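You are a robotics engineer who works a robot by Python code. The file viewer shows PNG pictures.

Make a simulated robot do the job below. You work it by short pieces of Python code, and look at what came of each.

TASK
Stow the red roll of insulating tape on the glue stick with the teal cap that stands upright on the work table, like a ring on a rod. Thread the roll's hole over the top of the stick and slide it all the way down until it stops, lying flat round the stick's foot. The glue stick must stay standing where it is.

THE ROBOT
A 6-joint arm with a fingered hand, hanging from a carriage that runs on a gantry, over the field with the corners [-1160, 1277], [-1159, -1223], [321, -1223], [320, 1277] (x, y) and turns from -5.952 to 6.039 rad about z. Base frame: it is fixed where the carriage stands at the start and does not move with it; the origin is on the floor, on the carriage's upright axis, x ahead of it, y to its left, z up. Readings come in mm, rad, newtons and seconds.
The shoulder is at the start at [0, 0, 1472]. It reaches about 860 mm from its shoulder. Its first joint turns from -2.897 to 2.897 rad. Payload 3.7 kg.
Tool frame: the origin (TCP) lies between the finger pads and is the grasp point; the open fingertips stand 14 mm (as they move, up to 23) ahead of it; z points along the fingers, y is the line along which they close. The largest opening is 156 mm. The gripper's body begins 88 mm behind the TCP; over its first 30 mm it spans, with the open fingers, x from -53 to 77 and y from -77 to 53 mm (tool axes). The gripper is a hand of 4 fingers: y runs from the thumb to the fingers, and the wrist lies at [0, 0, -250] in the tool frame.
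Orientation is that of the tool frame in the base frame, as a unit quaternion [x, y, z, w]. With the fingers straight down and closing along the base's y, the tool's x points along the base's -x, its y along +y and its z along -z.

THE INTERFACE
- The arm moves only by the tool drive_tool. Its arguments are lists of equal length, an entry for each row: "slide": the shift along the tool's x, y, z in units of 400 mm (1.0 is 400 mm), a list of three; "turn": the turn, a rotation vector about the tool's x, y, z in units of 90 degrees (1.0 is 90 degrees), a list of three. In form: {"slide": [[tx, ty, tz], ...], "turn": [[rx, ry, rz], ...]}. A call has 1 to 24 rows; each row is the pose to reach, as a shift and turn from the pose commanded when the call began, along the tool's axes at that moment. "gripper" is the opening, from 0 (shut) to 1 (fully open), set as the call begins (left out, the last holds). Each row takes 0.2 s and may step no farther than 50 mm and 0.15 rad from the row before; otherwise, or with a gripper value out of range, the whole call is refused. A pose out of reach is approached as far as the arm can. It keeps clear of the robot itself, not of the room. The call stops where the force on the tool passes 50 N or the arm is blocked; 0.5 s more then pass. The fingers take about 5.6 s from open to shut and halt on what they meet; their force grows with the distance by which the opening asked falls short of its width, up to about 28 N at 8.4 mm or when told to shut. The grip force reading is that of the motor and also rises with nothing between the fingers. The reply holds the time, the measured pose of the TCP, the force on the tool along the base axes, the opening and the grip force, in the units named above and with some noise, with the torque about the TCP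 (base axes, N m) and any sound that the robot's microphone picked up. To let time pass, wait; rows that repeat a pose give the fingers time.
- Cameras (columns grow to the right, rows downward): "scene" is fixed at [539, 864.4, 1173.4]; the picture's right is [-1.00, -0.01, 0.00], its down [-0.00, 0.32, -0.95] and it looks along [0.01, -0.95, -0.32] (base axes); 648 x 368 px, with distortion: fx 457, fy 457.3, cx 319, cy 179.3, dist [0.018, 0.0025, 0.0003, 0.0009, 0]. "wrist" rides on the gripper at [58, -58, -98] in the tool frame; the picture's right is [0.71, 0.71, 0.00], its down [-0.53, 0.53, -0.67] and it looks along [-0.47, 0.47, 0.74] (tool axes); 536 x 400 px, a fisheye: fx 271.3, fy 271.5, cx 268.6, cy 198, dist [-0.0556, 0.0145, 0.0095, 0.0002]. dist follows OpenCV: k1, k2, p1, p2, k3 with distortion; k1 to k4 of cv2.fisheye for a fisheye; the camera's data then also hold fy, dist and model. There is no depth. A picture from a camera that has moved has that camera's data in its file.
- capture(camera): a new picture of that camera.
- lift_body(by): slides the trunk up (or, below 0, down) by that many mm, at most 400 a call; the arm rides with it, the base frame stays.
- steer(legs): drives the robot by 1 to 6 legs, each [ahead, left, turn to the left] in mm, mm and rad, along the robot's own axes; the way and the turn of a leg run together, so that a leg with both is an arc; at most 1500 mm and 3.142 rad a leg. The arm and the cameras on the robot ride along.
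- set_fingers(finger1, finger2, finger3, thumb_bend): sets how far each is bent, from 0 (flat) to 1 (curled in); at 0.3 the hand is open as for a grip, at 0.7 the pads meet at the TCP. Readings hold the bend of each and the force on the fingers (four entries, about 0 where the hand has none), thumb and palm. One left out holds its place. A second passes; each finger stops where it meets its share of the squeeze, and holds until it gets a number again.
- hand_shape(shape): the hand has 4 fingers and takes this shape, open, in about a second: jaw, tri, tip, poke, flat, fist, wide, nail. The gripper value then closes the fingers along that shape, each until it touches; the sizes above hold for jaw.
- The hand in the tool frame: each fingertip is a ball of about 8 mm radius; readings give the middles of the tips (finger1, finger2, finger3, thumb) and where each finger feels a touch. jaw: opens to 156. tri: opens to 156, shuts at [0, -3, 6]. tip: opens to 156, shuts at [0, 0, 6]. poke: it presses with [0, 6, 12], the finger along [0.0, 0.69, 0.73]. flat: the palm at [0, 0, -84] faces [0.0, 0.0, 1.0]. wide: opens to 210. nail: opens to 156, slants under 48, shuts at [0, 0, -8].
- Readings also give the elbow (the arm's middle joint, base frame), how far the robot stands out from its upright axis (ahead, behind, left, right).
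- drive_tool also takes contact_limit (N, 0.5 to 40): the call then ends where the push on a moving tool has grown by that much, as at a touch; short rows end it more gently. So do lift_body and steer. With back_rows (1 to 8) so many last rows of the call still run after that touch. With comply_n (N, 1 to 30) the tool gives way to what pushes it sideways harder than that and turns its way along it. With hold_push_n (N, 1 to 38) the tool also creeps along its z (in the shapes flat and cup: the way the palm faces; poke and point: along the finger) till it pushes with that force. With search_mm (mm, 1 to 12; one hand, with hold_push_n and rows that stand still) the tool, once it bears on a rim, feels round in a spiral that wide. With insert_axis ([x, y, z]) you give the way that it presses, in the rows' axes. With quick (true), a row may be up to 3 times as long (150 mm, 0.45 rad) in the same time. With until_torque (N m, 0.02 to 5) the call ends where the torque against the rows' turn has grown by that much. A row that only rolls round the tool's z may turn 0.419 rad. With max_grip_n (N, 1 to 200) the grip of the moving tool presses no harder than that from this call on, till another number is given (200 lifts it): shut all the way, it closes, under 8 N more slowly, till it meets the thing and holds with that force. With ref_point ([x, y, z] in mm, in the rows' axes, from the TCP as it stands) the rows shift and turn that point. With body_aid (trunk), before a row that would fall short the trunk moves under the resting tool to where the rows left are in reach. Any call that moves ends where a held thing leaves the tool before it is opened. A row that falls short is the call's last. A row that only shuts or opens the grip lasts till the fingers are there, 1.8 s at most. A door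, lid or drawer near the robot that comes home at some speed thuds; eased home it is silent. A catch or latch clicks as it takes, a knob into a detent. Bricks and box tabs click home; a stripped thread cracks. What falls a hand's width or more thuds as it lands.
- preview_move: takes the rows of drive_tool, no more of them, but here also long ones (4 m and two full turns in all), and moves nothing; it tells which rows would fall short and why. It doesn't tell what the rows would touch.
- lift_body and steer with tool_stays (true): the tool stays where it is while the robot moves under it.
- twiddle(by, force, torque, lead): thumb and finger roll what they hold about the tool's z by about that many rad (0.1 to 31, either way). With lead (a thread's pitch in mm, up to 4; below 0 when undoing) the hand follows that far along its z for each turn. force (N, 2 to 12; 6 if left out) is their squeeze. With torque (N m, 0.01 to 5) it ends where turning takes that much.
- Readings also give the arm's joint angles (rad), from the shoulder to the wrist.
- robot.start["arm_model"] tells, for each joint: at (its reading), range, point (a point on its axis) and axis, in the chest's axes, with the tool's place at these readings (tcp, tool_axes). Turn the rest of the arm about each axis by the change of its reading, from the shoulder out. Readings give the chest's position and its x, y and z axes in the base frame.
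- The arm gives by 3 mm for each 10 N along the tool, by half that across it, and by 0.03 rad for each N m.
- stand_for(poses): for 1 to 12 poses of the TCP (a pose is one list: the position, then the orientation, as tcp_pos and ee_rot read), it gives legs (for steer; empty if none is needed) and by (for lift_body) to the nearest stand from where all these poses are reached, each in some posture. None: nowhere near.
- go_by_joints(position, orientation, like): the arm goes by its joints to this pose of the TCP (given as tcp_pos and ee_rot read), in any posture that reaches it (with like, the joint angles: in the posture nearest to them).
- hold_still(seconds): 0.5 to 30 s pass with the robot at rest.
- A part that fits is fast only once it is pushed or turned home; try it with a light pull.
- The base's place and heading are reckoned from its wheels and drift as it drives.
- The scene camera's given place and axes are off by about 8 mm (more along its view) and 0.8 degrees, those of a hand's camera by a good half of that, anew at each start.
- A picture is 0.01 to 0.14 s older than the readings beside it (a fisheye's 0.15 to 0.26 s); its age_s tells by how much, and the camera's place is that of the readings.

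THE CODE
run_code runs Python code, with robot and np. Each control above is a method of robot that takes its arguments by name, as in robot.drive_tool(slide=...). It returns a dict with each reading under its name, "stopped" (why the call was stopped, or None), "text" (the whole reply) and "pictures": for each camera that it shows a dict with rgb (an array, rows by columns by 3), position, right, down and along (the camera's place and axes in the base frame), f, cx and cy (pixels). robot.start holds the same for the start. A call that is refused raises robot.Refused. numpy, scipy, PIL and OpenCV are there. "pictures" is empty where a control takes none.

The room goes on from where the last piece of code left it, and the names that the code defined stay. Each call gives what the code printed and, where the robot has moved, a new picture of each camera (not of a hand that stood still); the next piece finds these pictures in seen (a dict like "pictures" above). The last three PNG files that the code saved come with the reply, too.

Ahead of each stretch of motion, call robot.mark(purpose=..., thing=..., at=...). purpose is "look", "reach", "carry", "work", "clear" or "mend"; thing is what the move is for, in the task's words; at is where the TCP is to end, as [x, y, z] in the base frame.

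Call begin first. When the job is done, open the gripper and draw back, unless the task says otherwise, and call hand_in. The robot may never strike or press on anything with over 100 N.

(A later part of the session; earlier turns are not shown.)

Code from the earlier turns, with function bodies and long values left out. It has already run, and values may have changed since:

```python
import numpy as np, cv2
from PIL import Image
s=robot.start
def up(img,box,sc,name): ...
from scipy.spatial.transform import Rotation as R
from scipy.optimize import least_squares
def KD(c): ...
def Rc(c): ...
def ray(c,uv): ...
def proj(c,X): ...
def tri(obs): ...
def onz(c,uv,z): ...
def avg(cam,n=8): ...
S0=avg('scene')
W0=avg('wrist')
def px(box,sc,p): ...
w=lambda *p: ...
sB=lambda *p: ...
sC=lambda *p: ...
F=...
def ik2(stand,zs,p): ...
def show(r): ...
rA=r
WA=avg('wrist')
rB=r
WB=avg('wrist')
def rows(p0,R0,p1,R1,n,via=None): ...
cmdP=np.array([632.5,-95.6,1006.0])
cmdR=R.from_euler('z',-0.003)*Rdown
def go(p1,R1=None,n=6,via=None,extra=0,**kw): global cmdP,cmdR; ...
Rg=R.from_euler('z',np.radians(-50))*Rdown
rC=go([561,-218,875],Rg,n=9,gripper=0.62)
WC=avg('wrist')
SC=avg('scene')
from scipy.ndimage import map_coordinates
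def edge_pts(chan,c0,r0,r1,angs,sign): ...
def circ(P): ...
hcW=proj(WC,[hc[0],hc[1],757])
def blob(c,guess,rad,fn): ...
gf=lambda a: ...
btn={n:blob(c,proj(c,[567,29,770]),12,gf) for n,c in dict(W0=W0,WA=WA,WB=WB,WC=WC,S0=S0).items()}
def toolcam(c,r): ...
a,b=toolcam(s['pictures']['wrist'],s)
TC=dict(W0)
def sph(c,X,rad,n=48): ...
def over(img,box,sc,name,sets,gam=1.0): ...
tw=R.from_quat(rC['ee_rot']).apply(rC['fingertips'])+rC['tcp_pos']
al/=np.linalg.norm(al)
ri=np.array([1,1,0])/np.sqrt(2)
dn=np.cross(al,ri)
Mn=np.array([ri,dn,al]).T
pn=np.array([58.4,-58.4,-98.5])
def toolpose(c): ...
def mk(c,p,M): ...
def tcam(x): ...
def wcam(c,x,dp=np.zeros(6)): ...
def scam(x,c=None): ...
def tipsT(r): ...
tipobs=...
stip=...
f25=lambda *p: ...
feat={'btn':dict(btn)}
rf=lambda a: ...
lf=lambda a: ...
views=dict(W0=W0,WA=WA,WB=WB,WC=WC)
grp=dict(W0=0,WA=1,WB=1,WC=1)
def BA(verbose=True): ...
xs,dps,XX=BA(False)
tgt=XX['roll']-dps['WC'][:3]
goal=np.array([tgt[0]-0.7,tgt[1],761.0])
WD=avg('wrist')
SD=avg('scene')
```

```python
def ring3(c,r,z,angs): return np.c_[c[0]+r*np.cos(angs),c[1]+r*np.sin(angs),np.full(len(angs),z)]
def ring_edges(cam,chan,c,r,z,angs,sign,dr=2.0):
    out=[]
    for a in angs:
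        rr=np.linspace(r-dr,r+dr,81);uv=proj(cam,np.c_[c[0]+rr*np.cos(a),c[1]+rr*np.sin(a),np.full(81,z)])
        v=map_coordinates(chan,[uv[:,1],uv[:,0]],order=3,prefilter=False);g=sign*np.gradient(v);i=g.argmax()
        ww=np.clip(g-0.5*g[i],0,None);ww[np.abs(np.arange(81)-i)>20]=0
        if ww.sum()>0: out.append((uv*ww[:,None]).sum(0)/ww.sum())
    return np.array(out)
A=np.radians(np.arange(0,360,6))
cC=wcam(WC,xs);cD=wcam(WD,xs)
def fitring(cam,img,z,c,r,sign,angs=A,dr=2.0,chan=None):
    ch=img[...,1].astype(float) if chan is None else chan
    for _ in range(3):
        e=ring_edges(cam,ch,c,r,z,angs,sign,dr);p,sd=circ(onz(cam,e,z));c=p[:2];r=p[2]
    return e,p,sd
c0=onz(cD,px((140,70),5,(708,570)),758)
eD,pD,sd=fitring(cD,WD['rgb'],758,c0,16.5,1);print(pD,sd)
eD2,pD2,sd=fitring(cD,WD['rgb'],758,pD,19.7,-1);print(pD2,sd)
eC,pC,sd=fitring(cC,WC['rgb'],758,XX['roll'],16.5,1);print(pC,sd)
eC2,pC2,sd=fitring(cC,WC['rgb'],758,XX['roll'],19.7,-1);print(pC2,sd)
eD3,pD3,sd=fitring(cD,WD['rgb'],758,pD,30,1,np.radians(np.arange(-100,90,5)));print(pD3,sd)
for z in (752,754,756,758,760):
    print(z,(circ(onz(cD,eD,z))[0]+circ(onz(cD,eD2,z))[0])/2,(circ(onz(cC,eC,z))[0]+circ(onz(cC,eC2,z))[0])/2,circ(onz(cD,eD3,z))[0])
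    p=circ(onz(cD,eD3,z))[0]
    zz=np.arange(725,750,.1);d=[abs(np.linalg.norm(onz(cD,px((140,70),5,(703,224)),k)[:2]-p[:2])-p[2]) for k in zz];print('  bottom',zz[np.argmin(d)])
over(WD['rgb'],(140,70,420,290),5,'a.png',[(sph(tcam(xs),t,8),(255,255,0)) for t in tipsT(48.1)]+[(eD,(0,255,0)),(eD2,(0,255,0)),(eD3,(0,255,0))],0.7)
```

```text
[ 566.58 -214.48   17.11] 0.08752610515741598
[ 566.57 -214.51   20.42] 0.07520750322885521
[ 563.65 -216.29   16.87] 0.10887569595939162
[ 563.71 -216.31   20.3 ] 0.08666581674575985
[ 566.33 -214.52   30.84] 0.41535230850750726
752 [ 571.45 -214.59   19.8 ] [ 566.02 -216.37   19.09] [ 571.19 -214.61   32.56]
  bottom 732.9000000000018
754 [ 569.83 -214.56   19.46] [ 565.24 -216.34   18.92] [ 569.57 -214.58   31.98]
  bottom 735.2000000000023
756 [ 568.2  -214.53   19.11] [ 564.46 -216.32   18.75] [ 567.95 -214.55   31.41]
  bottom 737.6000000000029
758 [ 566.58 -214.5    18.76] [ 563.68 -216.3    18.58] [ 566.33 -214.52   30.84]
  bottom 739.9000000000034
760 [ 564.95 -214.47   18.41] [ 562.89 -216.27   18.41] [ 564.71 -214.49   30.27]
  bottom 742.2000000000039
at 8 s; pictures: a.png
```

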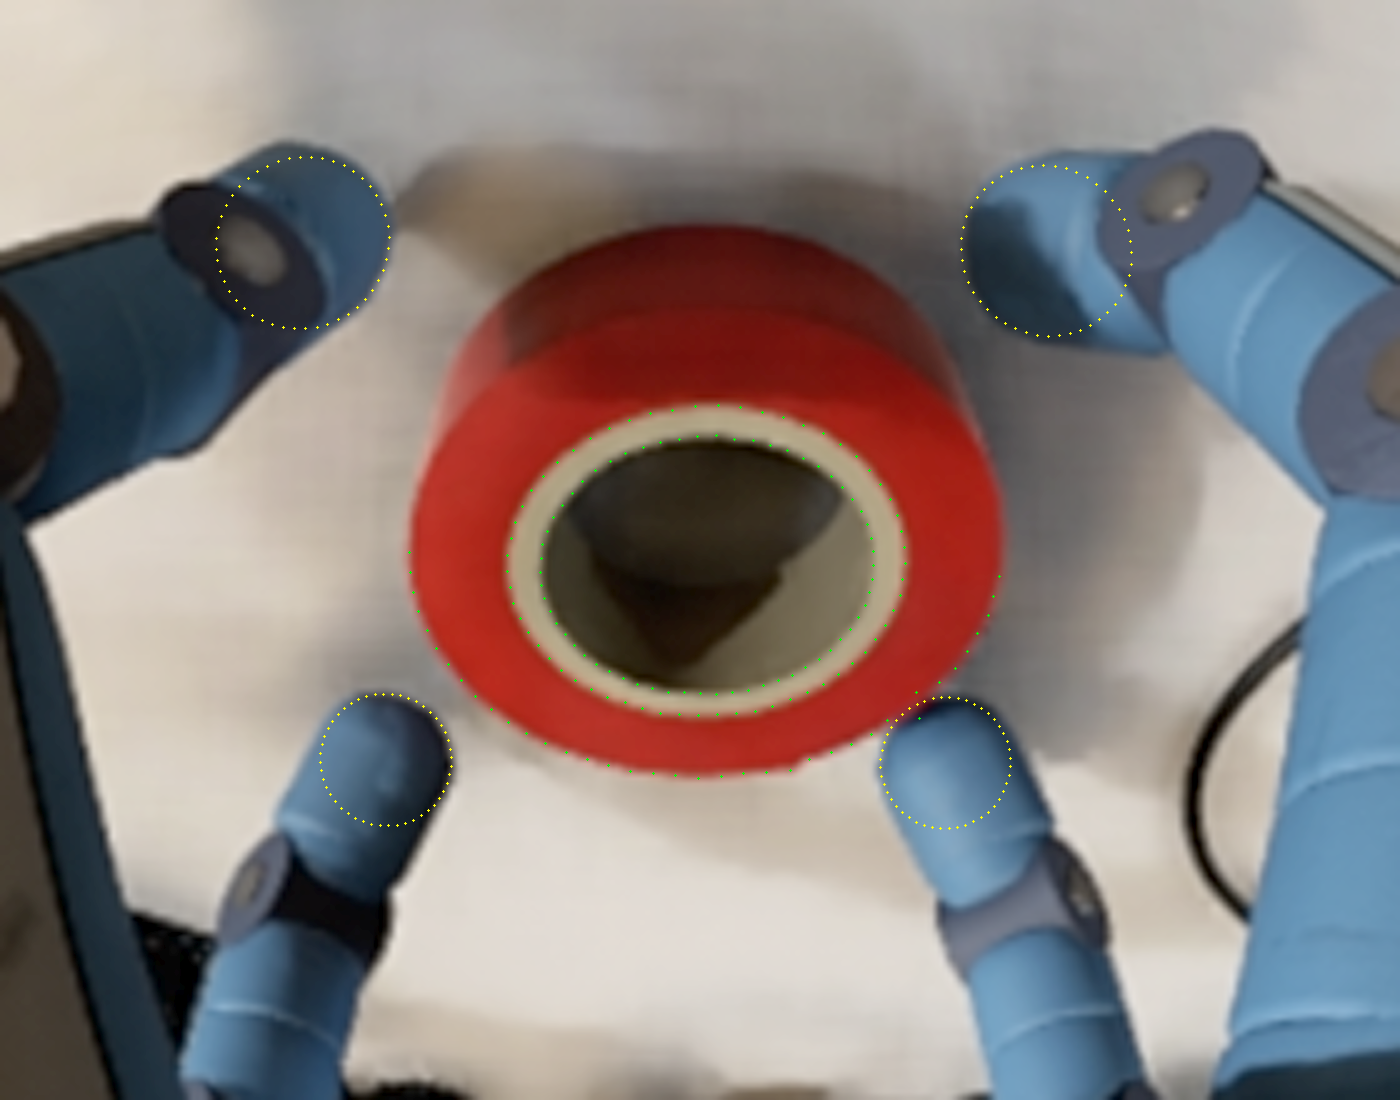

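```python
goal=cmdP+np.array([1.9,3.0,-2.3])
robot.mark(purpose="reach",thing="red roll of insulating tape",at=goal.round(0).tolist())
rE=go(goal,n=1,extra=7,gripper=0.0,max_grip_n=12)
WE=avg('wrist');SE=avg('scene')
print(toolpose(WE)[0])
over(WE['rgb'],(140,70,420,290),5,'a.png',[(sph(tcam(xs),t,8),(255,255,0)) for t in rE['fingertips']],0.7)
up(SE['rgb'],(275,140,355,225),12,'b.png')
```

```text
t: 10.0
tcp_pos: [564.3, -214.2, 759.0]
ee_rot: [0.423, 0.906, 0.0, 0.001]
force: [0.2, -0.4, -1.0]
mean force: [0.0, -0.16, 0.06]
ft_torque: [0.04, -0.02, 0.02]
gripper_width: 54.5
grasp_force: 11.9
shape: jaw
bend: [0.56, 0.55, 0.56, 0.56]
finger forces: [11.1, 10.9, 10.5, 0.1, 11.2, 0.1]
fingertips: [[36.3, 0.0, 5.8], [-0.1, 36.7, 6.3], [-35.1, 0.2, 6.4], [0.0, -33.5, 5.8]]
touch: [[31.4, -0.6, 5.3], [0.8, 32.5, 6.1], [-30.2, 0.9, 6.0], [-1.1, -28.5, 6.1]]
joint angles: [-0.304, 0.339, 0.0, 1.019, -0.002, -1.358, -0.396]
elbow: [325.2, -288.3, 1098.4]
joints allow a turn about the tool's z of: [3.316, -2.618]
trunk travel left (down, up): [-554.0, 125.0]
robot x, y, heading: [184.3, -336.6, -0.006]
stands out: [442.0, 94.0, 182.0, 94.0]
chest position: [185.2, -333.8, 1408.3]
chest axes: [[1.0, -0.003, 0.0], [0.003, 1.0, 0.0], [0.0, 0.0, 1.0]]
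cmd [ 564.87 -213.27  758.7 ] [0.4226, 0.9063, 0.0, 0.0]
[ 565.11 -215.43  758.63]
at 10 s; pictures: scene, wrist, a.png, b.png
```

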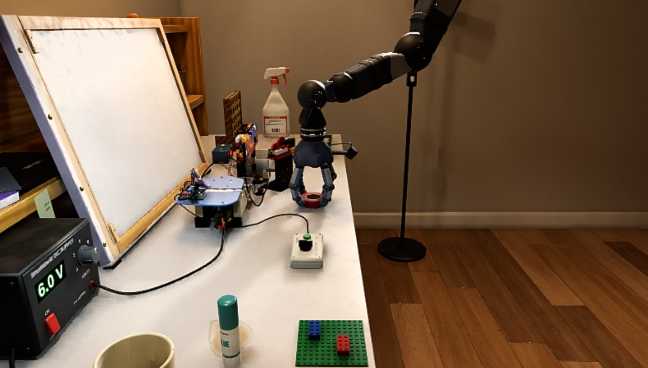

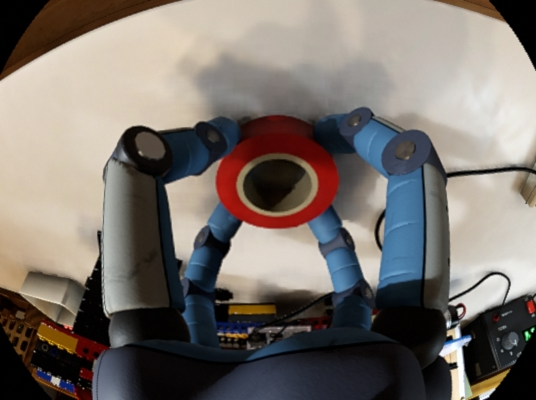

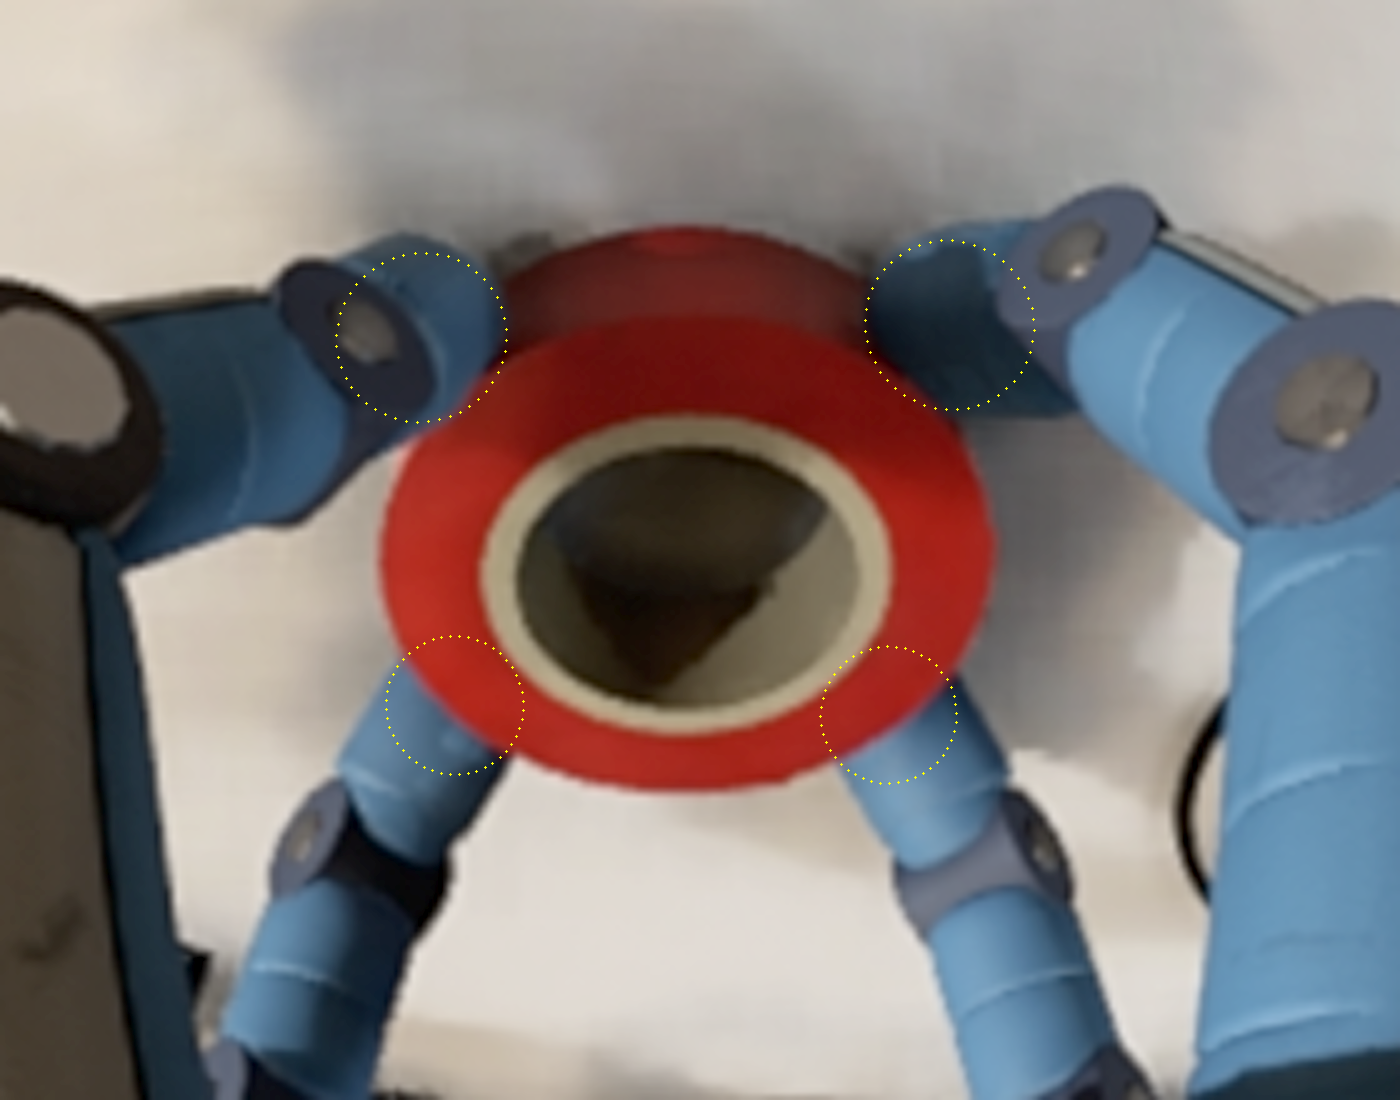

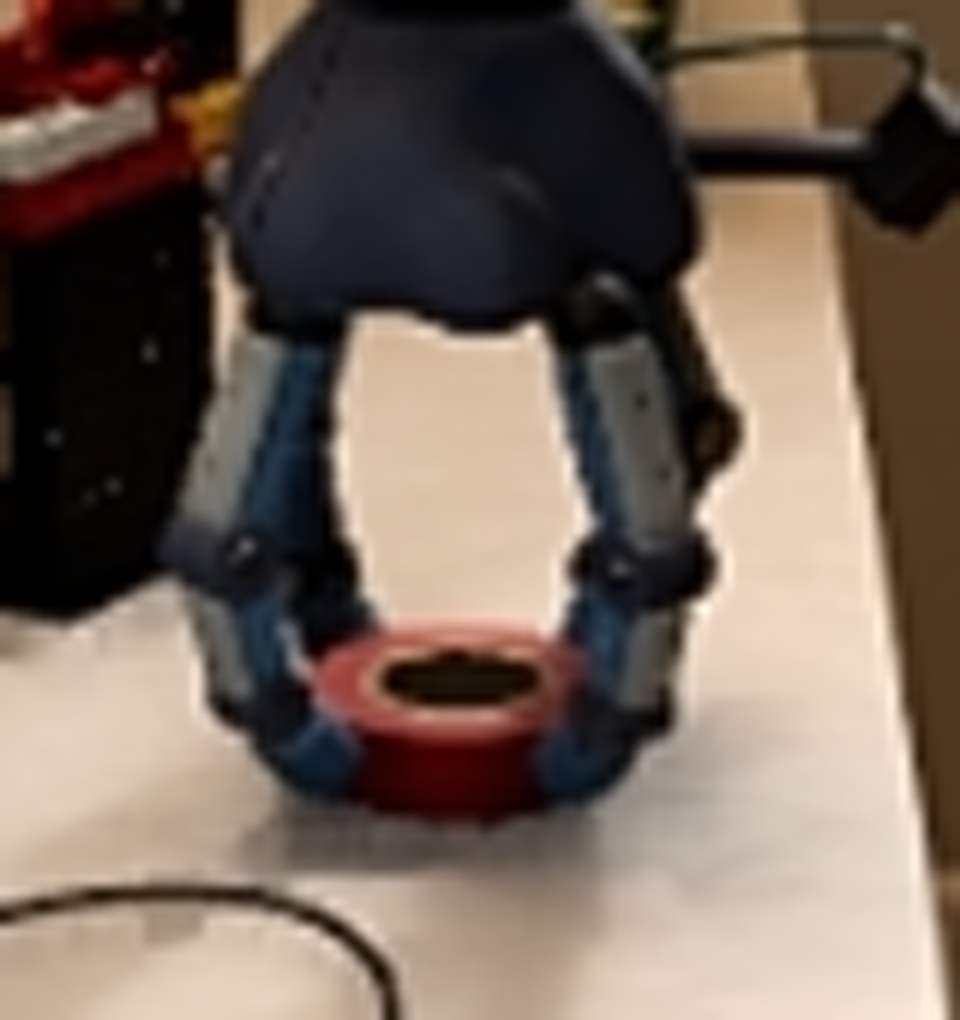

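```python
robot.mark(purpose="carry",thing="red roll of insulating tape",at=[659,346,890])
rF=go([cmdP[0],cmdP[1],890],n=6)
WF=avg('wrist');SF=avg('scene')
def rollintool(W,z=-1.4,angs=A):
    t=tcam(xs)
    e,p,sd=fitring(t,W['rgb'],z,(0.6,1.8),16.8,1,angs);e2,p2,sd2=fitring(t,W['rgb'],z,p,20.0,-1,angs)
    return p,p2,round(sd,2),round(sd2,2)
print(rollintool(WE),rollintool(WF))
if rF['stopped'] is None and 50<rF['gripper_width']<62 and rF['grasp_force']>8:
    rG=robot.steer(legs=[[93.5,560,0]]);show(rG)
    WG=avg('wrist');SG=avg('scene')
    print(toolpose(WF)[0],toolpose(WG),rollintool(WG))
    up(WG['rgb'],(120,20,440,260),4,'a.png')
    up(SG['rgb'],(140,170,310,368),6,'b.png')
```

```text
t: 11.6
tcp_pos: [566.8, -213.8, 890.7]
ee_rot: [0.423, 0.906, 0.001, 0.001]
force: [0.5, 0.9, 1.1]
ft_torque: [-0.02, 0.0, 0.01]
gripper_width: 54.3
grasp_force: 11.7
shape: jaw
bend: [0.56, 0.55, 0.56, 0.56]
finger forces: [11.1, 11.2, 10.8, 0.0, 11.7, 0.0]
fingertips: [[36.3, 0.0, 5.8], [-0.1, 36.7, 6.3], [-35.1, 0.2, 6.4], [0.0, -33.5, 5.8]]
touch: [[30.8, -1.0, 6.2], [1.2, 32.3, 6.1], [-29.7, 1.2, 5.8], [-0.4, -29.8, 5.6]]
joint angles: [-0.307, 0.304, 0.0, 1.571, 0.0, -1.873, -0.394]
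elbow: [314.3, -293.0, 1095.0]
joints allow a turn about the tool's z of: [3.316, -2.618]
trunk travel left (down, up): [-554.0, 125.0]
robot x, y, heading: [184.3, -336.6, -0.006]
stands out: [444.0, 94.0, 184.0, 94.0]
chest position: [185.3, -333.8, 1408.3]
chest axes: [[1.0, -0.003, 0.0001], [0.003, 1.0, 0.0], [-0.0001, 0.0, 1.0]]
cmd [ 564.87 -213.27  890.  ] [0.4226, 0.9063, 0.0, 0.0]
(array([ 0.52,  1.62, 17.02]), array([ 0.47,  1.64, 20.27]), np.float64(0.08), np.float64(0.08)) (array([-0.67,  1.64, 16.37]), array([-0.29,  1.98, 19.87]), np.float64(0.78), np.float64(0.97))
t: 15.3
tcp_pos: [640.3, 238.6, 889.4]
ee_rot: [0.422, 0.907, -0.001, 0.0]
force: [-0.4, -0.1, 0.6]
ft_torque: [0.01, -0.01, 0.0]
gripper_width: 3.0
grasp_force: 0.1
shape: jaw
bend: [0.68, 0.68, 0.68, 0.7]
finger forces: [0.1, 0.0, 0.1, 0.0, 0.1, 0.1]
fingertips: [[12.1, -0.9, 6.6], [-0.8, 10.9, 6.9], [-11.0, -0.2, 6.9], [0.2, -8.8, 7.4]]
joint angles: [-0.307, 0.304, 0.0, 1.567, 0.0, -1.871, -0.394]
elbow: [391.2, 160.2, 1096.0]
trunk travel left (down, up): [-555.0, 124.0]
robot x, y, heading: [262.8, 112.9, 0.002]
stands out: [436.0, 94.0, 175.0, 94.0]
chest position: [260.4, 116.9, 1408.0]
chest axes: [[1.0, 0.0, 0.0], [0.0, 1.0, 0.0], [0.0, 0.0, 1.0]]
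stopped in leg 1: the held thing left the tool; the commanded pose is now the measured one
[ 566.47 -212.66  890.07] (array([640.84, 237.  , 890.13]), array([[-0.65,  0.76,  0.  ],
       [ 0.76,  0.65,  0.  ],
       [-0.  ,  0.  , -1.  ]])) (array([ 0.7 , -0.35, 16.79]), array([-0.14,  0.86, 19.36]), np.float64(1.3), np.float64(1.1))
at 15 s; pictures: scene, wrist, a.png, b.png
```

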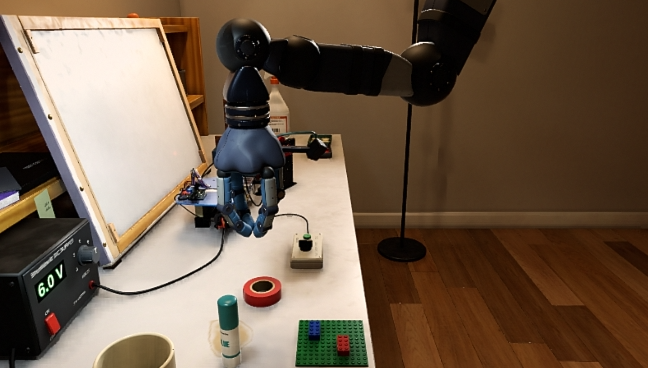

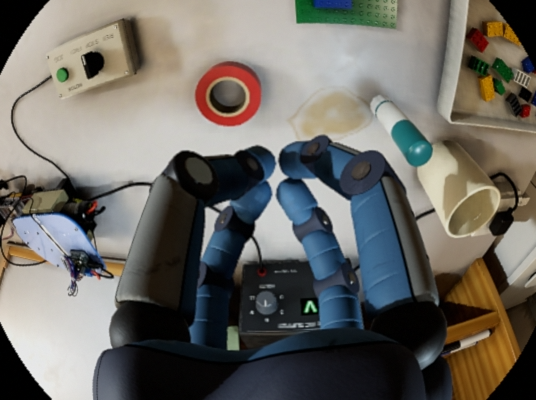

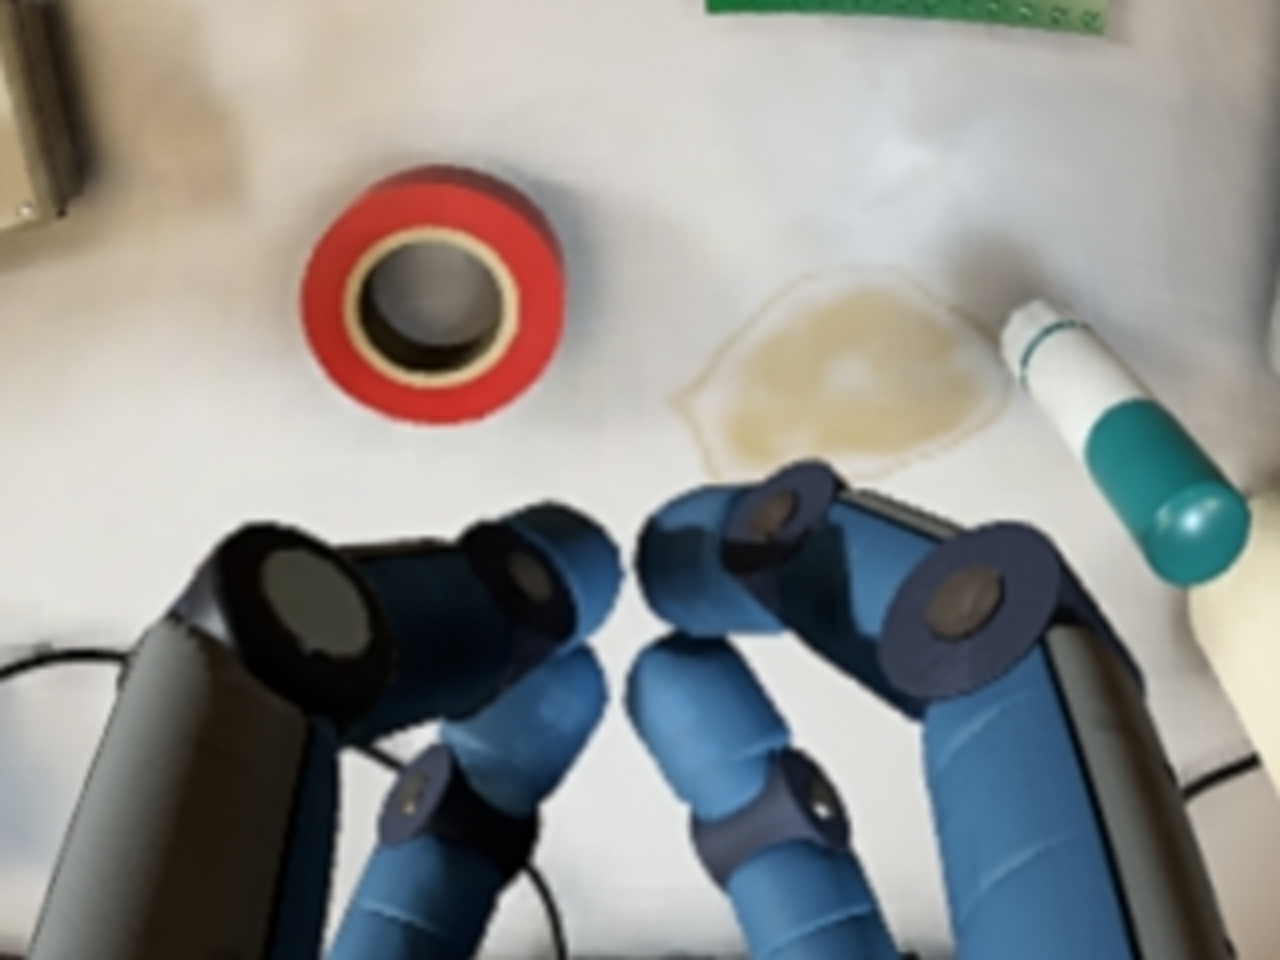

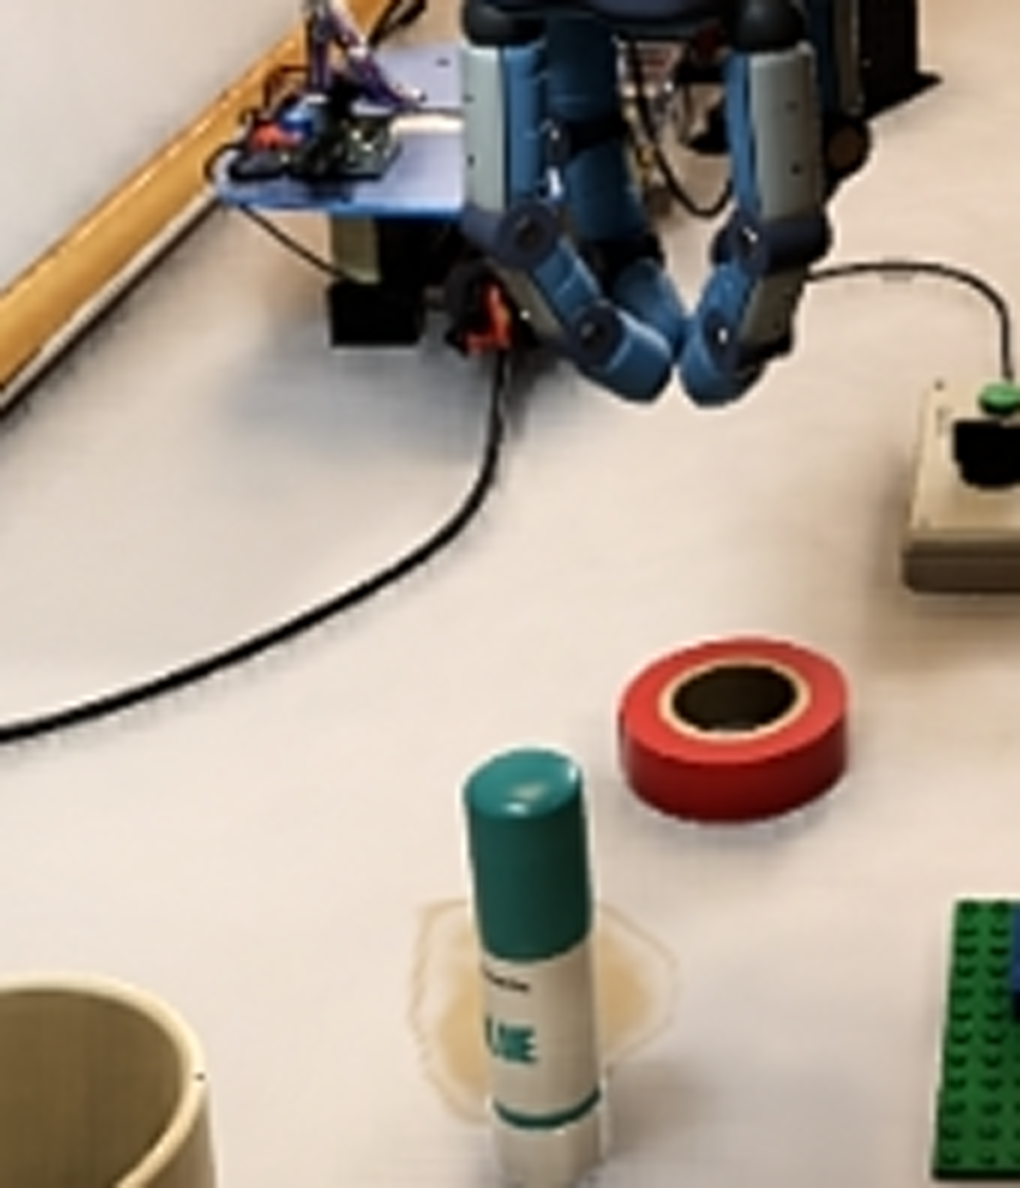

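```python
def side(imgs,box,sc,name,gam=0.8):
    x0,y0,x1,y1=box
    im=np.hstack([cv2.resize(i[y0:y1,x0:x1],None,fx=sc,fy=sc,interpolation=cv2.INTER_CUBIC) for i in imgs])
    Image.fromarray((255*(im/255.)**gam).astype(np.uint8)).save(name)
side([WE['rgb'],WF['rgb']],(180,80,380,280),4,'a.png')
side([SE['rgb'][140:225],SF['rgb'][88:173]],(280,0,350,85),10,'b.png')
side([S0['rgb'],SG['rgb']],(270,200,380,368),6,'c.png',1)
print({k:v for k,v in rG.items() if k not in('pictures','text')})
```

```text
{'stopped': 'stopped in leg 1: the held thing left the tool; the commanded pose is now the measured one', 't': 15.3, 'tcp_pos': [640.3, 238.6, 889.4], 'ee_rot': [0.422, 0.907, -0.001, 0.0], 'force': [-0.4, -0.1, 0.6], 'ft_torque': [0.01, -0.01, 0.0], 'gripper_width': 3.0, 'grasp_force': 0.1, 'shape': 'jaw', 'bend': [0.68, 0.68, 0.68, 0.7], 'finger forces': [0.1, 0.0, 0.1, 0.0, 0.1, 0.1], 'fingertips': [[12.1, -0.9, 6.6], [-0.8, 10.9, 6.9], [-11.0, -0.2, 6.9], [0.2, -8.8, 7.4]], 'joint angles': [-0.307, 0.304, 0.0, 1.567, 0.0, -1.871, -0.394], 'elbow': [391.2, 160.2, 1096.0], 'trunk travel left (down, up)': [-555.0, 124.0], 'robot x, y, heading': [262.8, 112.9, 0.002], 'stands out': [436.0, 94.0, 175.0, 94.0], 'chest position': [260.4, 116.9, 1408.0], 'chest axes': [[1.0, 0.0, 0.0], [0.0, 1.0, 0.0], [0.0, 0.0, 1.0]], 'stopped in leg 1': 'the held thing left the tool; the commanded pose is now the measured one'}
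at 15 s; pictures: a.png, b.png, c.png
```

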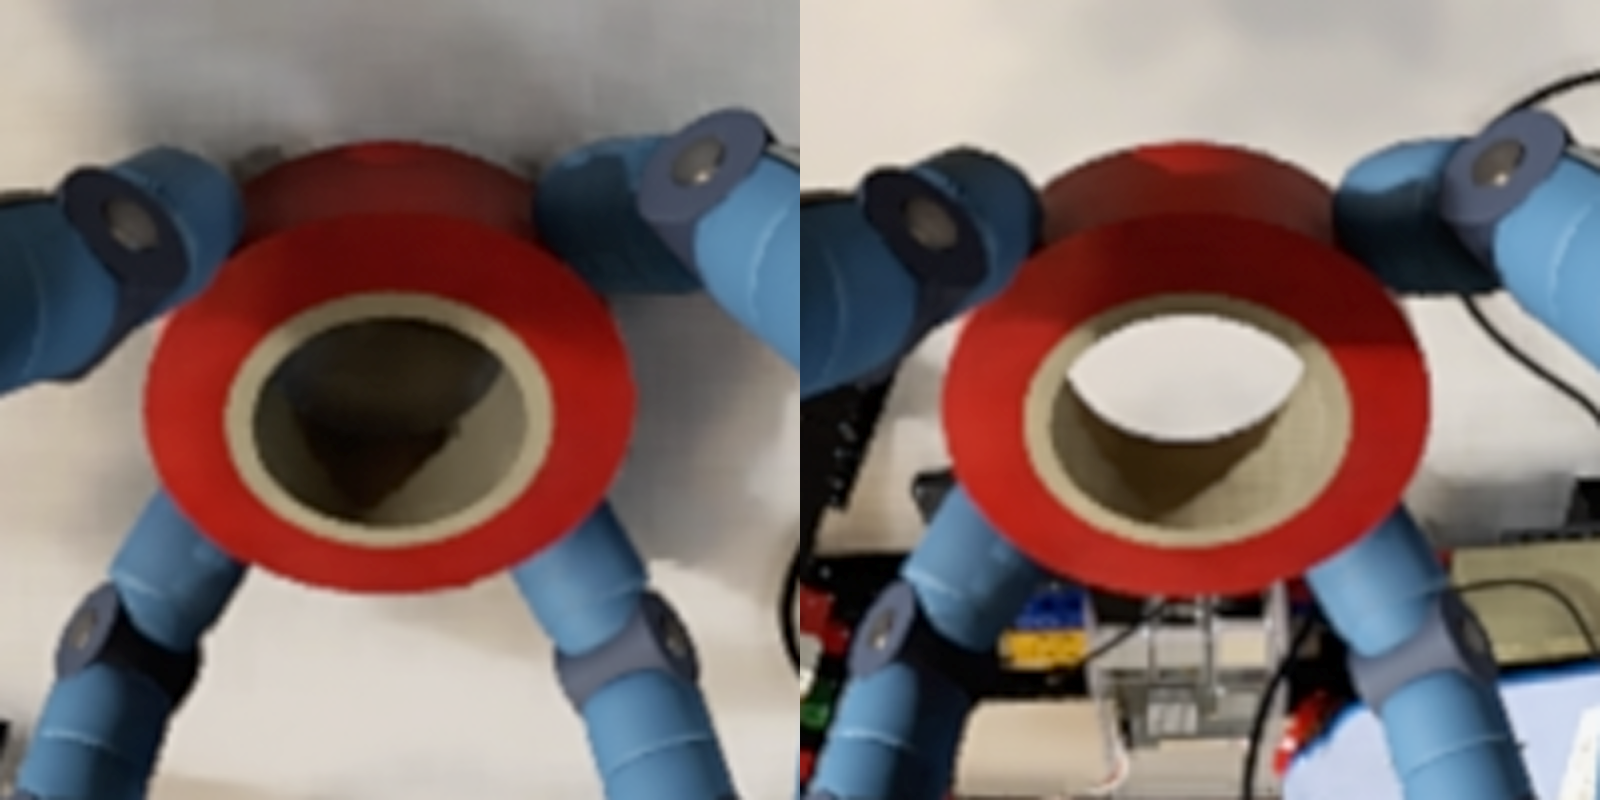

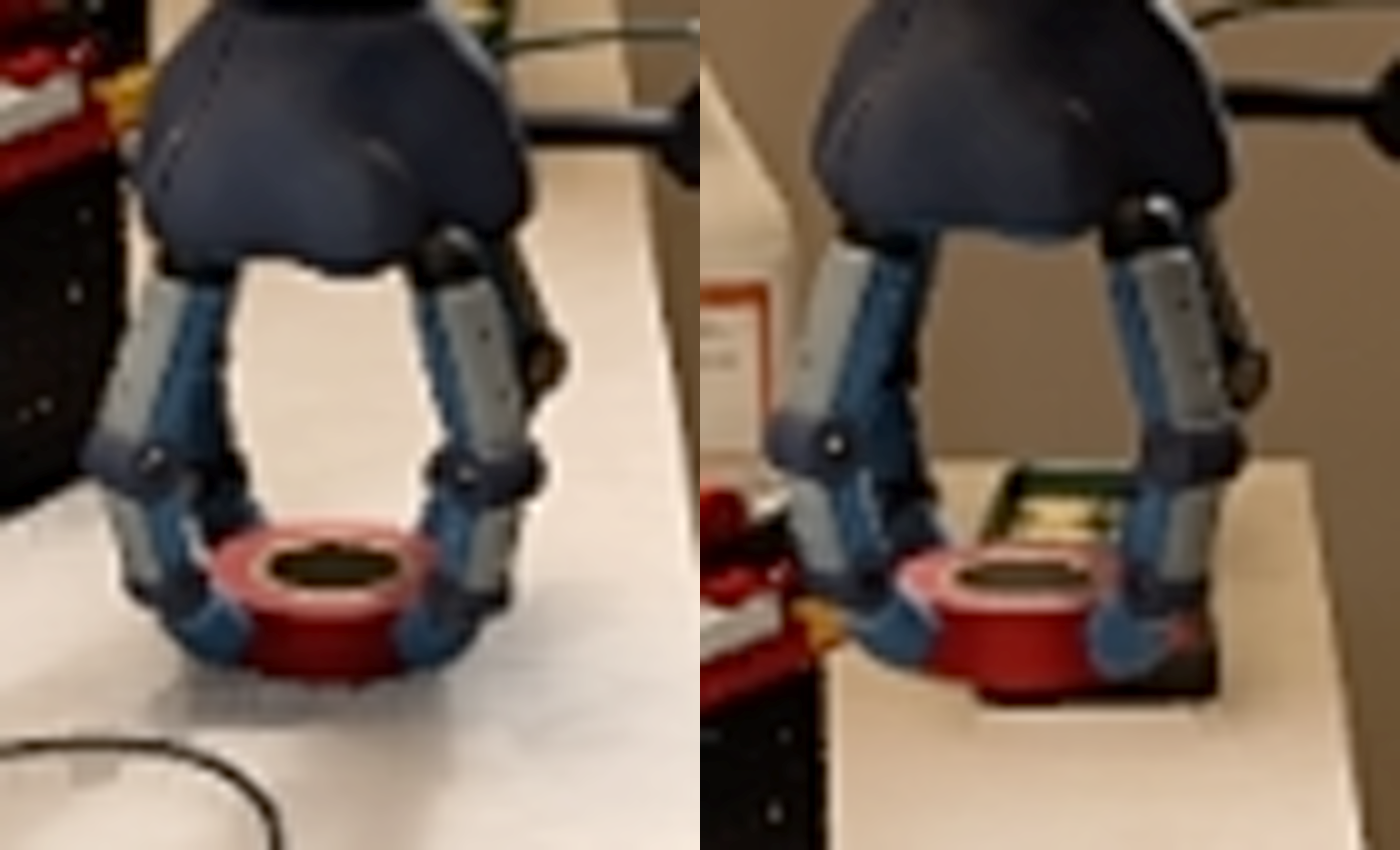

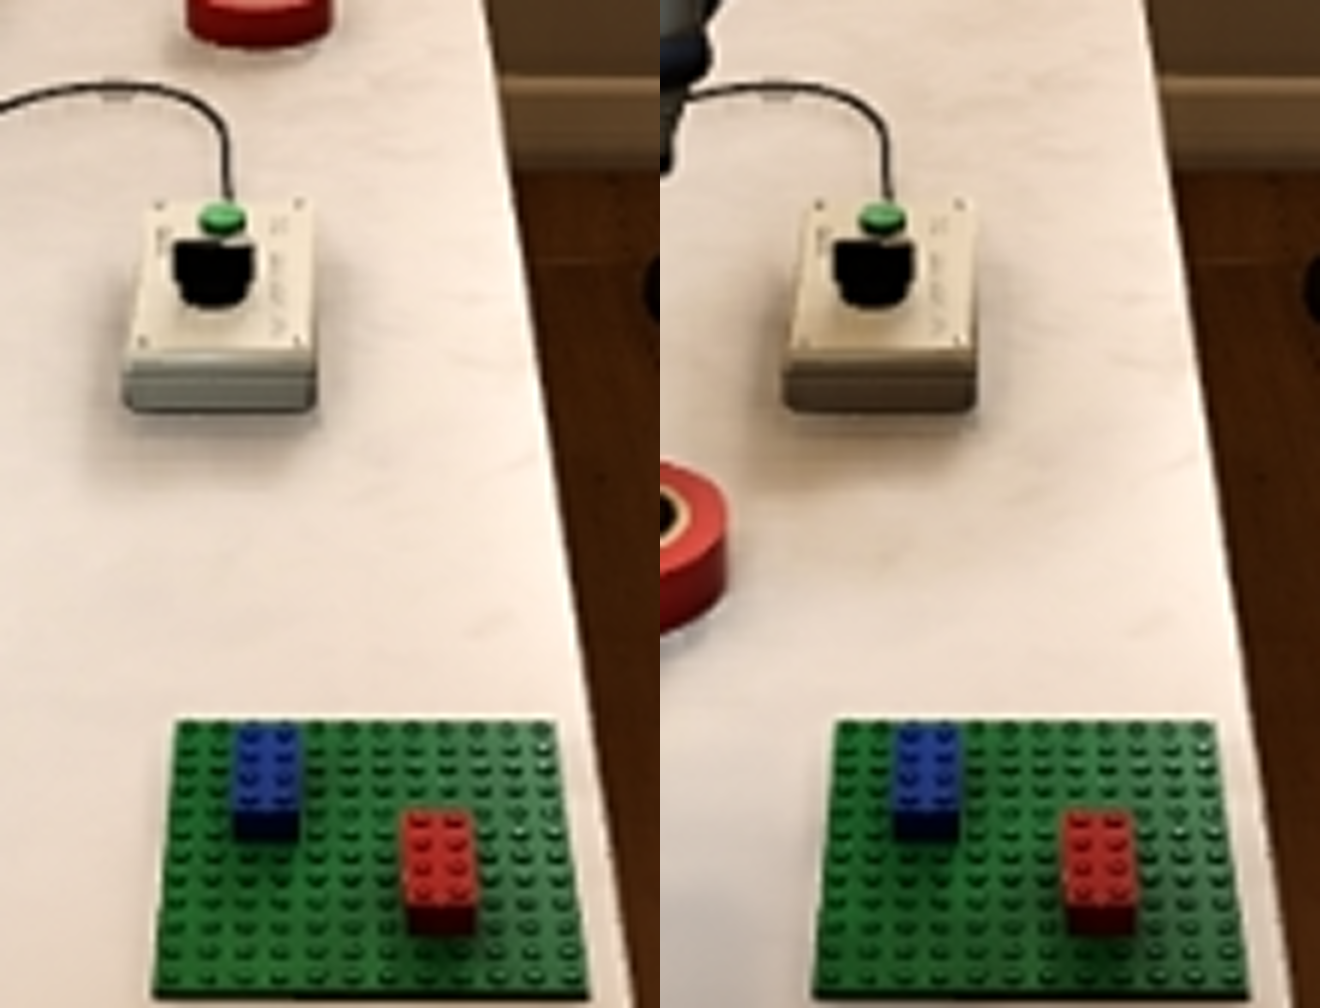

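```python
g4=lambda *p:px((120,20),4,p)
cG=wcam(WG,xs)
c0=onz(cG,g4(431,306),759)
eG,pG,sd=fitring(cG,WG['rgb'],759,c0,20.1,-1);print(pG,sd)
print(fitring(cG,WG['rgb'],759,pG,30.3,1,np.radians(np.arange(-100,60,5)))[1:])
views.update(WD=WD,WG=WG);grp.update(WD=1,WG=2)
feat['roll']['WD']=proj(cD,[pD[0],pD[1],758])
s6=lambda *p:px((140,170),6,p)
cS=scam(xs[6:])
eS,pS,sd=fitring(cS,SG['rgb'],759,onz(cS,s6(735,698),759),20.1,-1,dr=3);print(pS,sd)
feat['roll2']=dict(WG=proj(cG,[pG[0],pG[1],759]),S0=proj(cS,[pS[0],pS[1],759]))
feat['btn']['WG']=blob(WG,(62,75),12,gf)
feat['pl_far_hi']['WG']=g4(705,14);feat['pl_near_hi']['WG']=g4(1105,37)
feat['top']['WG']=g4(1198,532)
tipobs.append((tipsT(48.1),np.array([px((140,70),5,p) for p in [(1050,245),(947,763),(387,759),(304,236)]])))
xs,dps,XX=BA()
up(WG['rgb'],(350,70,520,250),7,'a.png')
```

```text
[639.7  195.36  20.52] 0.08990762858471525
(array([639.51, 195.4 ,  30.81]), np.float64(0.1534800320965408))
[638.51 194.88  21.01] 0.47736303628863574
tips [ 0.17 -0.44  0.56 -0.77  0.03 -1.03 -0.15  0.33]
tips [-0.75  1.43  0.29 -0.97 -0.1  -1.    0.27  1.54]
tips [-0.25  0.92 -0.2  -0.09 -0.39  0.12 -0.42  1.04]
stip W0 [-0.06  0.09]
stip W0 [-0.01  0.09]
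stip W0 [ 0.04 -0.5 ]
stip W0 [ 0.1 -0.1]
stip WC [-0.2  -0.05]
stip WC [-0.03  0.13]
stip WC [-0.01  0.32]
btn [571.57  22.57 766.  ] {'W0': [-0.1, -0.3], 'WA': [0.0, -0.3], 'WB': [0.3, -0.3], 'WC': [0.1, 0.5], 'S0': [-0.2, 0.1], 'WG': [0.2, 0.1]}
pl_far_hi [574.79 262.56 743.46] {'S0': [-0.2, -0.0], 'W0': [-0.4, -0.0], 'WG': [0.1, -0.3]}
pl_far_lo [479.47 262.81 743.65] {'S0': [0.0, 0.3], 'W0': [-0.1, -0.1]}
pl_near_lo [479.36 357.97 743.36] {'S0': [-0.0, -0.2], 'W0': [0.2, 0.1]}
pl_near_hi [574.96 358.47 743.52] {'S0': [-0.1, -0.0], 'W0': [0.2, 0.2], 'WG': [-0.2, -0.1]}
top [659.49 348.98 834.82] {'S0': [0.5, 0.2], 'W0': [-0.1, 0.5], 'WG': [-0.1, 0.1]}
red [511.3  326.16 753.34] {'S0': [-0.1, -0.0], 'W0': [0.1, -0.1]}
roll [ 563.73 -213.97  760.65] {'S0': [0.2, -0.4], 'WC': [0.4, 0.5], 'WD': [-0.2, -0.2]}
sw [912.87 311.9  773.71] {'S0': [0.1, 0.0], 'WA': [-0.3, 0.0], 'WB': [-0.3, 0.1], 'WC': [0.5, -0.2]}
led [919.85 295.69 825.44] {'S0': [0.0, -0.1], 'WA': [-0.7, 0.0], 'WB': [-0.2, 0.3], 'WC': [0.6, -0.8]}
gear [ 709.66 -277.31  737.18] {'WA': [-0.2, 0.6], 'WB': [0.1, -0.7], 'WC': [0.1, 0.0]}
roll2 [638.39 195.25 759.69] {'WG': [0.0, 0.0], 'S0': [0.0, 0.0]}
wrist [-0.46 -3.4  -5.54] [ 0.05 -0.27 -0.29] sd [0.57 0.53 0.58] [0.13 0.14 0.18]
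scene [ -1.7  -17.49  -7.21] [ 0.14 -0.16  0.2 ]
odo [[ 0.    0.   -0.  ]
 [-0.11  0.86 -0.  ]
 [-1.53 -0.42  0.  ]]
at 15 s; pictures: a.png
```

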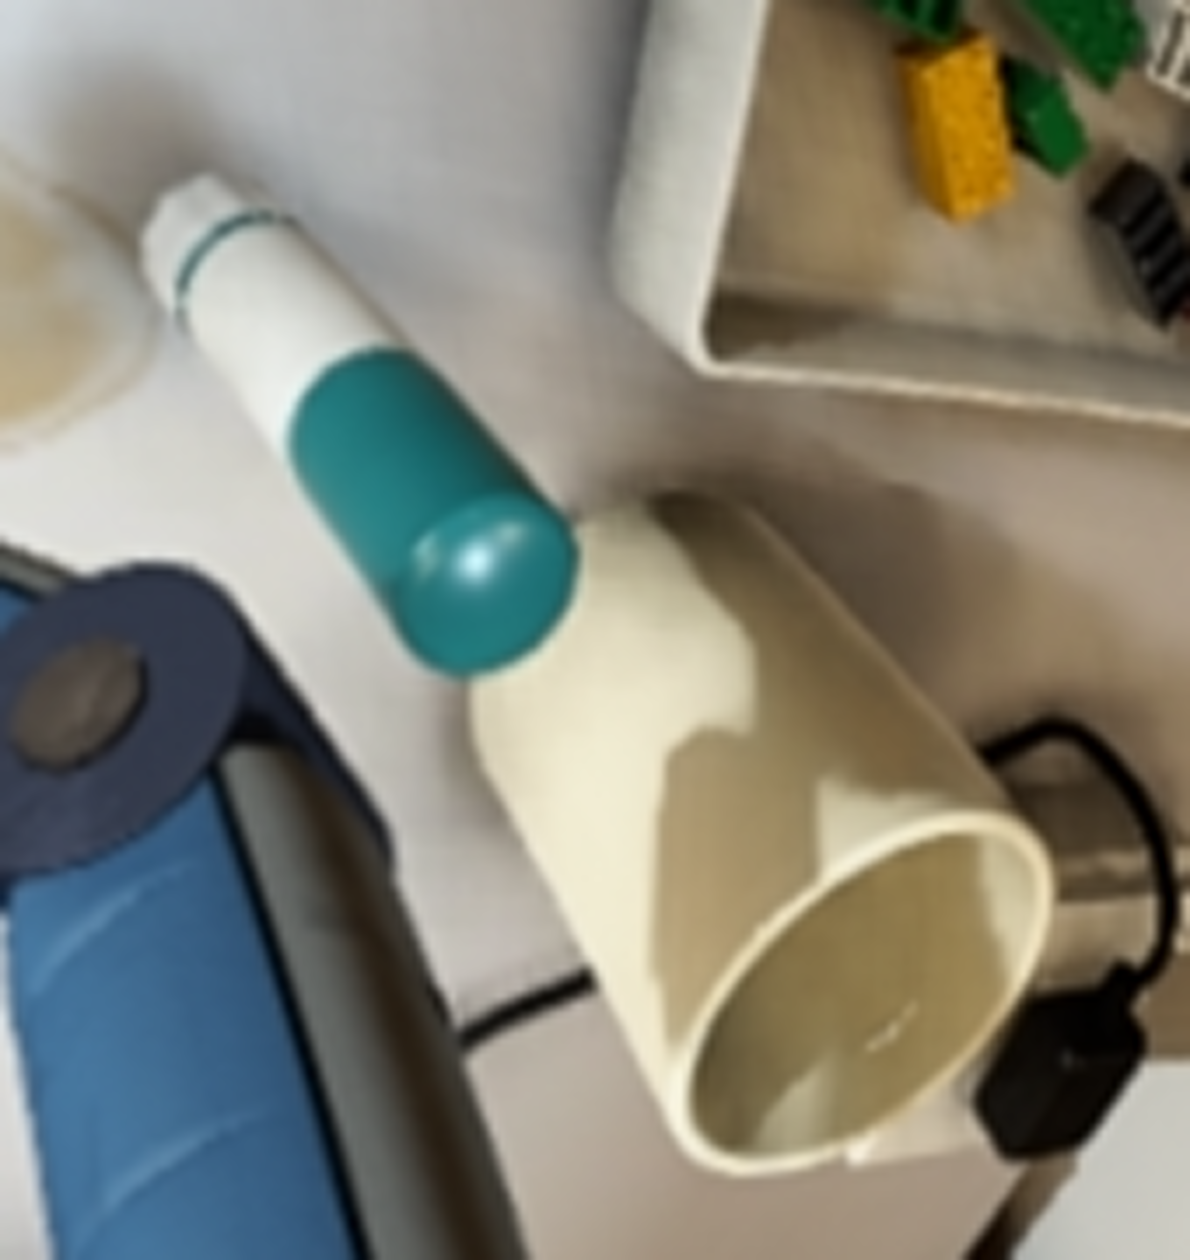

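```python
from scipy.spatial import ConvexHull
def cap_pts(p):
    x,y,r,z1,z2,h=p;a=np.radians(np.arange(0,360,5))
    L=[ring3((x,y),r,z,a) for z in np.linspace(z1,z2,5)]+[ring3((x,y),r*np.cos(t),z2+h*np.sin(t),a) for t in np.radians([15,30,45,60,75])]
    return np.vstack(L)
def hull_d(uv,pts):
    eq=ConvexHull(uv).equations;return (pts@eq[:,:2].T+eq[:,2]).max(1)
def teal_edges(cam,img,p,span=5,n=90):
    uv=proj(cam,cap_pts(p));H=uv[ConvexHull(uv).vertices];H=np.vstack([H,H[:1]])
    sL=np.r_[0,np.cumsum(np.linalg.norm(np.diff(H,axis=0),axis=1))];ss=np.linspace(0,sL[-1],n,endpoint=False)
    Q=np.c_[np.interp(ss,sL,H[:,0]),np.interp(ss,sL,H[:,1])];T=np.roll(Q,-1,0)-np.roll(Q,1,0);N=np.c_[T[:,1],-T[:,0]];N/=np.linalg.norm(N,axis=1)[:,None]
    ch=img[...,0].astype(float);out=[]
    for q_,n_ in zip(Q,N):
        t=np.linspace(-span,span,101);u=q_+np.outer(t,n_);v=map_coordinates(ch,[u[:,1],u[:,0]],order=3,prefilter=False);g=np.gradient(v);i=g.argmax()
        ww=np.clip(g-0.5*g[i],0,None);ww[np.abs(t-t[i])>2]=0
        if ww.sum()>0:out.append((u*ww[:,None]).sum(0)/ww.sum())
    return np.array(out)
cs=[(wcam(WG,xs,dps['WG']),WG['rgb']),(scam(xs[6:]),SG['rgb']),(wcam(W0,xs,dps['W0']),W0['rgb'])]
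pc=np.array([659.5,349,12.7,798,833,3.5])
for it in range(3):
    E=[teal_edges(c,i,pc,4) for c,i in cs]
    sol=least_squares(lambda p:np.concatenate([hull_d(proj(c,cap_pts(p)),e) for (c,_),e in zip(cs,E)]),pc,loss='soft_l1',f_scale=0.3,diff_step=1e-5);pc=sol.x
print('cap',pc,sol.fun.std())
g7=lambda *p:px((350,70),7,p)
foot=np.array([g7(143,240),g7(170,192),g7(207,174)])
for z in (738,740,742,744):print('foot',z,np.linalg.norm(onz(cs[0][0],foot,z)[:,:2]-pc[:2],axis=1))
rim=np.array([g7(670,1100),g7(760,1173),g7(1052,890),g7(985,812),g7(800,890),g7(960,1085)])
mf=np.array([g7(470,700),g7(590,512),g7(670,492)])
for z in (825,830,835,840,845):
    p,sd=circ(onz(cs[0][0],rim,z));print('mug',z,p,np.linalg.norm(onz(cs[1][0],np.array([s6(50,975),s6(207,1085),s6(170,1012)]),z)[:,:2]-p[:2],axis=1),np.linalg.norm(onz(cs[0][0],mf,742)[:,:2]-p[:2],axis=1))
print('tray',onz(cs[0][0],g7(612,265),741),[onz(cs[0][0],g7(697,355),z) for z in (765,770,775)])
# roll thickness from the view through the hole
t=tcam(xs);e,p,sd=fitring(t,WE['rgb'],-1.7,(0.6,1.8),16.8,1);print(p)
bot=np.array([px((180,80),4,(1186-800,441))])
for z in (14,15,16,17,18):print(z,np.linalg.norm(onz(t,bot[0],z)[:2]-p[:2]))
over(WG['rgb'],(350,70,460,180),9,'a.png',[(E[0],(255,255,0)),(proj(cs[0][0],ring3(pc,pc[2],741,A)),(255,0,0)),(proj(cs[0][0],ring3(pc,pc[2],pc[4],A)),(255,0,0))])
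over(SG['rgb'],(195,280,265,368),12,'b.png',[(E[1],(255,255,0)),(proj(cs[1][0],ring3(pc,pc[2],741,A)),(255,0,0)),(proj(cs[1][0],ring3(pc,pc[2],pc[4],A)),(255,0,0))])
```

```text
cap [659.85 349.53  11.96 799.67 835.36   1.65] 0.2537319922961895
foot 738 [11.23 10.7  10.97]
foot 740 [11.98 11.8  11.85]
foot 742 [12.79 12.9  12.77]
foot 744 [13.64 14.   13.72]
mug 825 [748.51 464.73  42.2 ] [65.74 57.43 63.6 ] [49.07 54.51 50.33]
mug 830 [742.78 458.12  40.96] [52.39 47.95 51.  ] [42.59 45.94 42.99]
mug 835 [737.05 451.5   39.71] [39.12 40.56 38.93] [37.05 37.47 36.29]
mug 840 [731.31 444.88  38.47] [26.04 36.55 28.07] [32.93 29.16 30.64]
mug 845 [725.58 438.26  37.22] [13.72 37.05 20.48] [30.82 21.21 26.72]
tray [658.35 423.86 741.  ] [array([662.4 , 427.55, 765.  ]), array([660.05, 423.47, 770.  ]), array([657.69, 419.39, 775.  ])]
[ 0.62  1.36 16.93]
14 15.0233517636012
15 15.87271570294905
16 16.722117370237164
17 17.571551294206333
18 18.421013012574992
at 15 s; pictures: a.png, b.png
```

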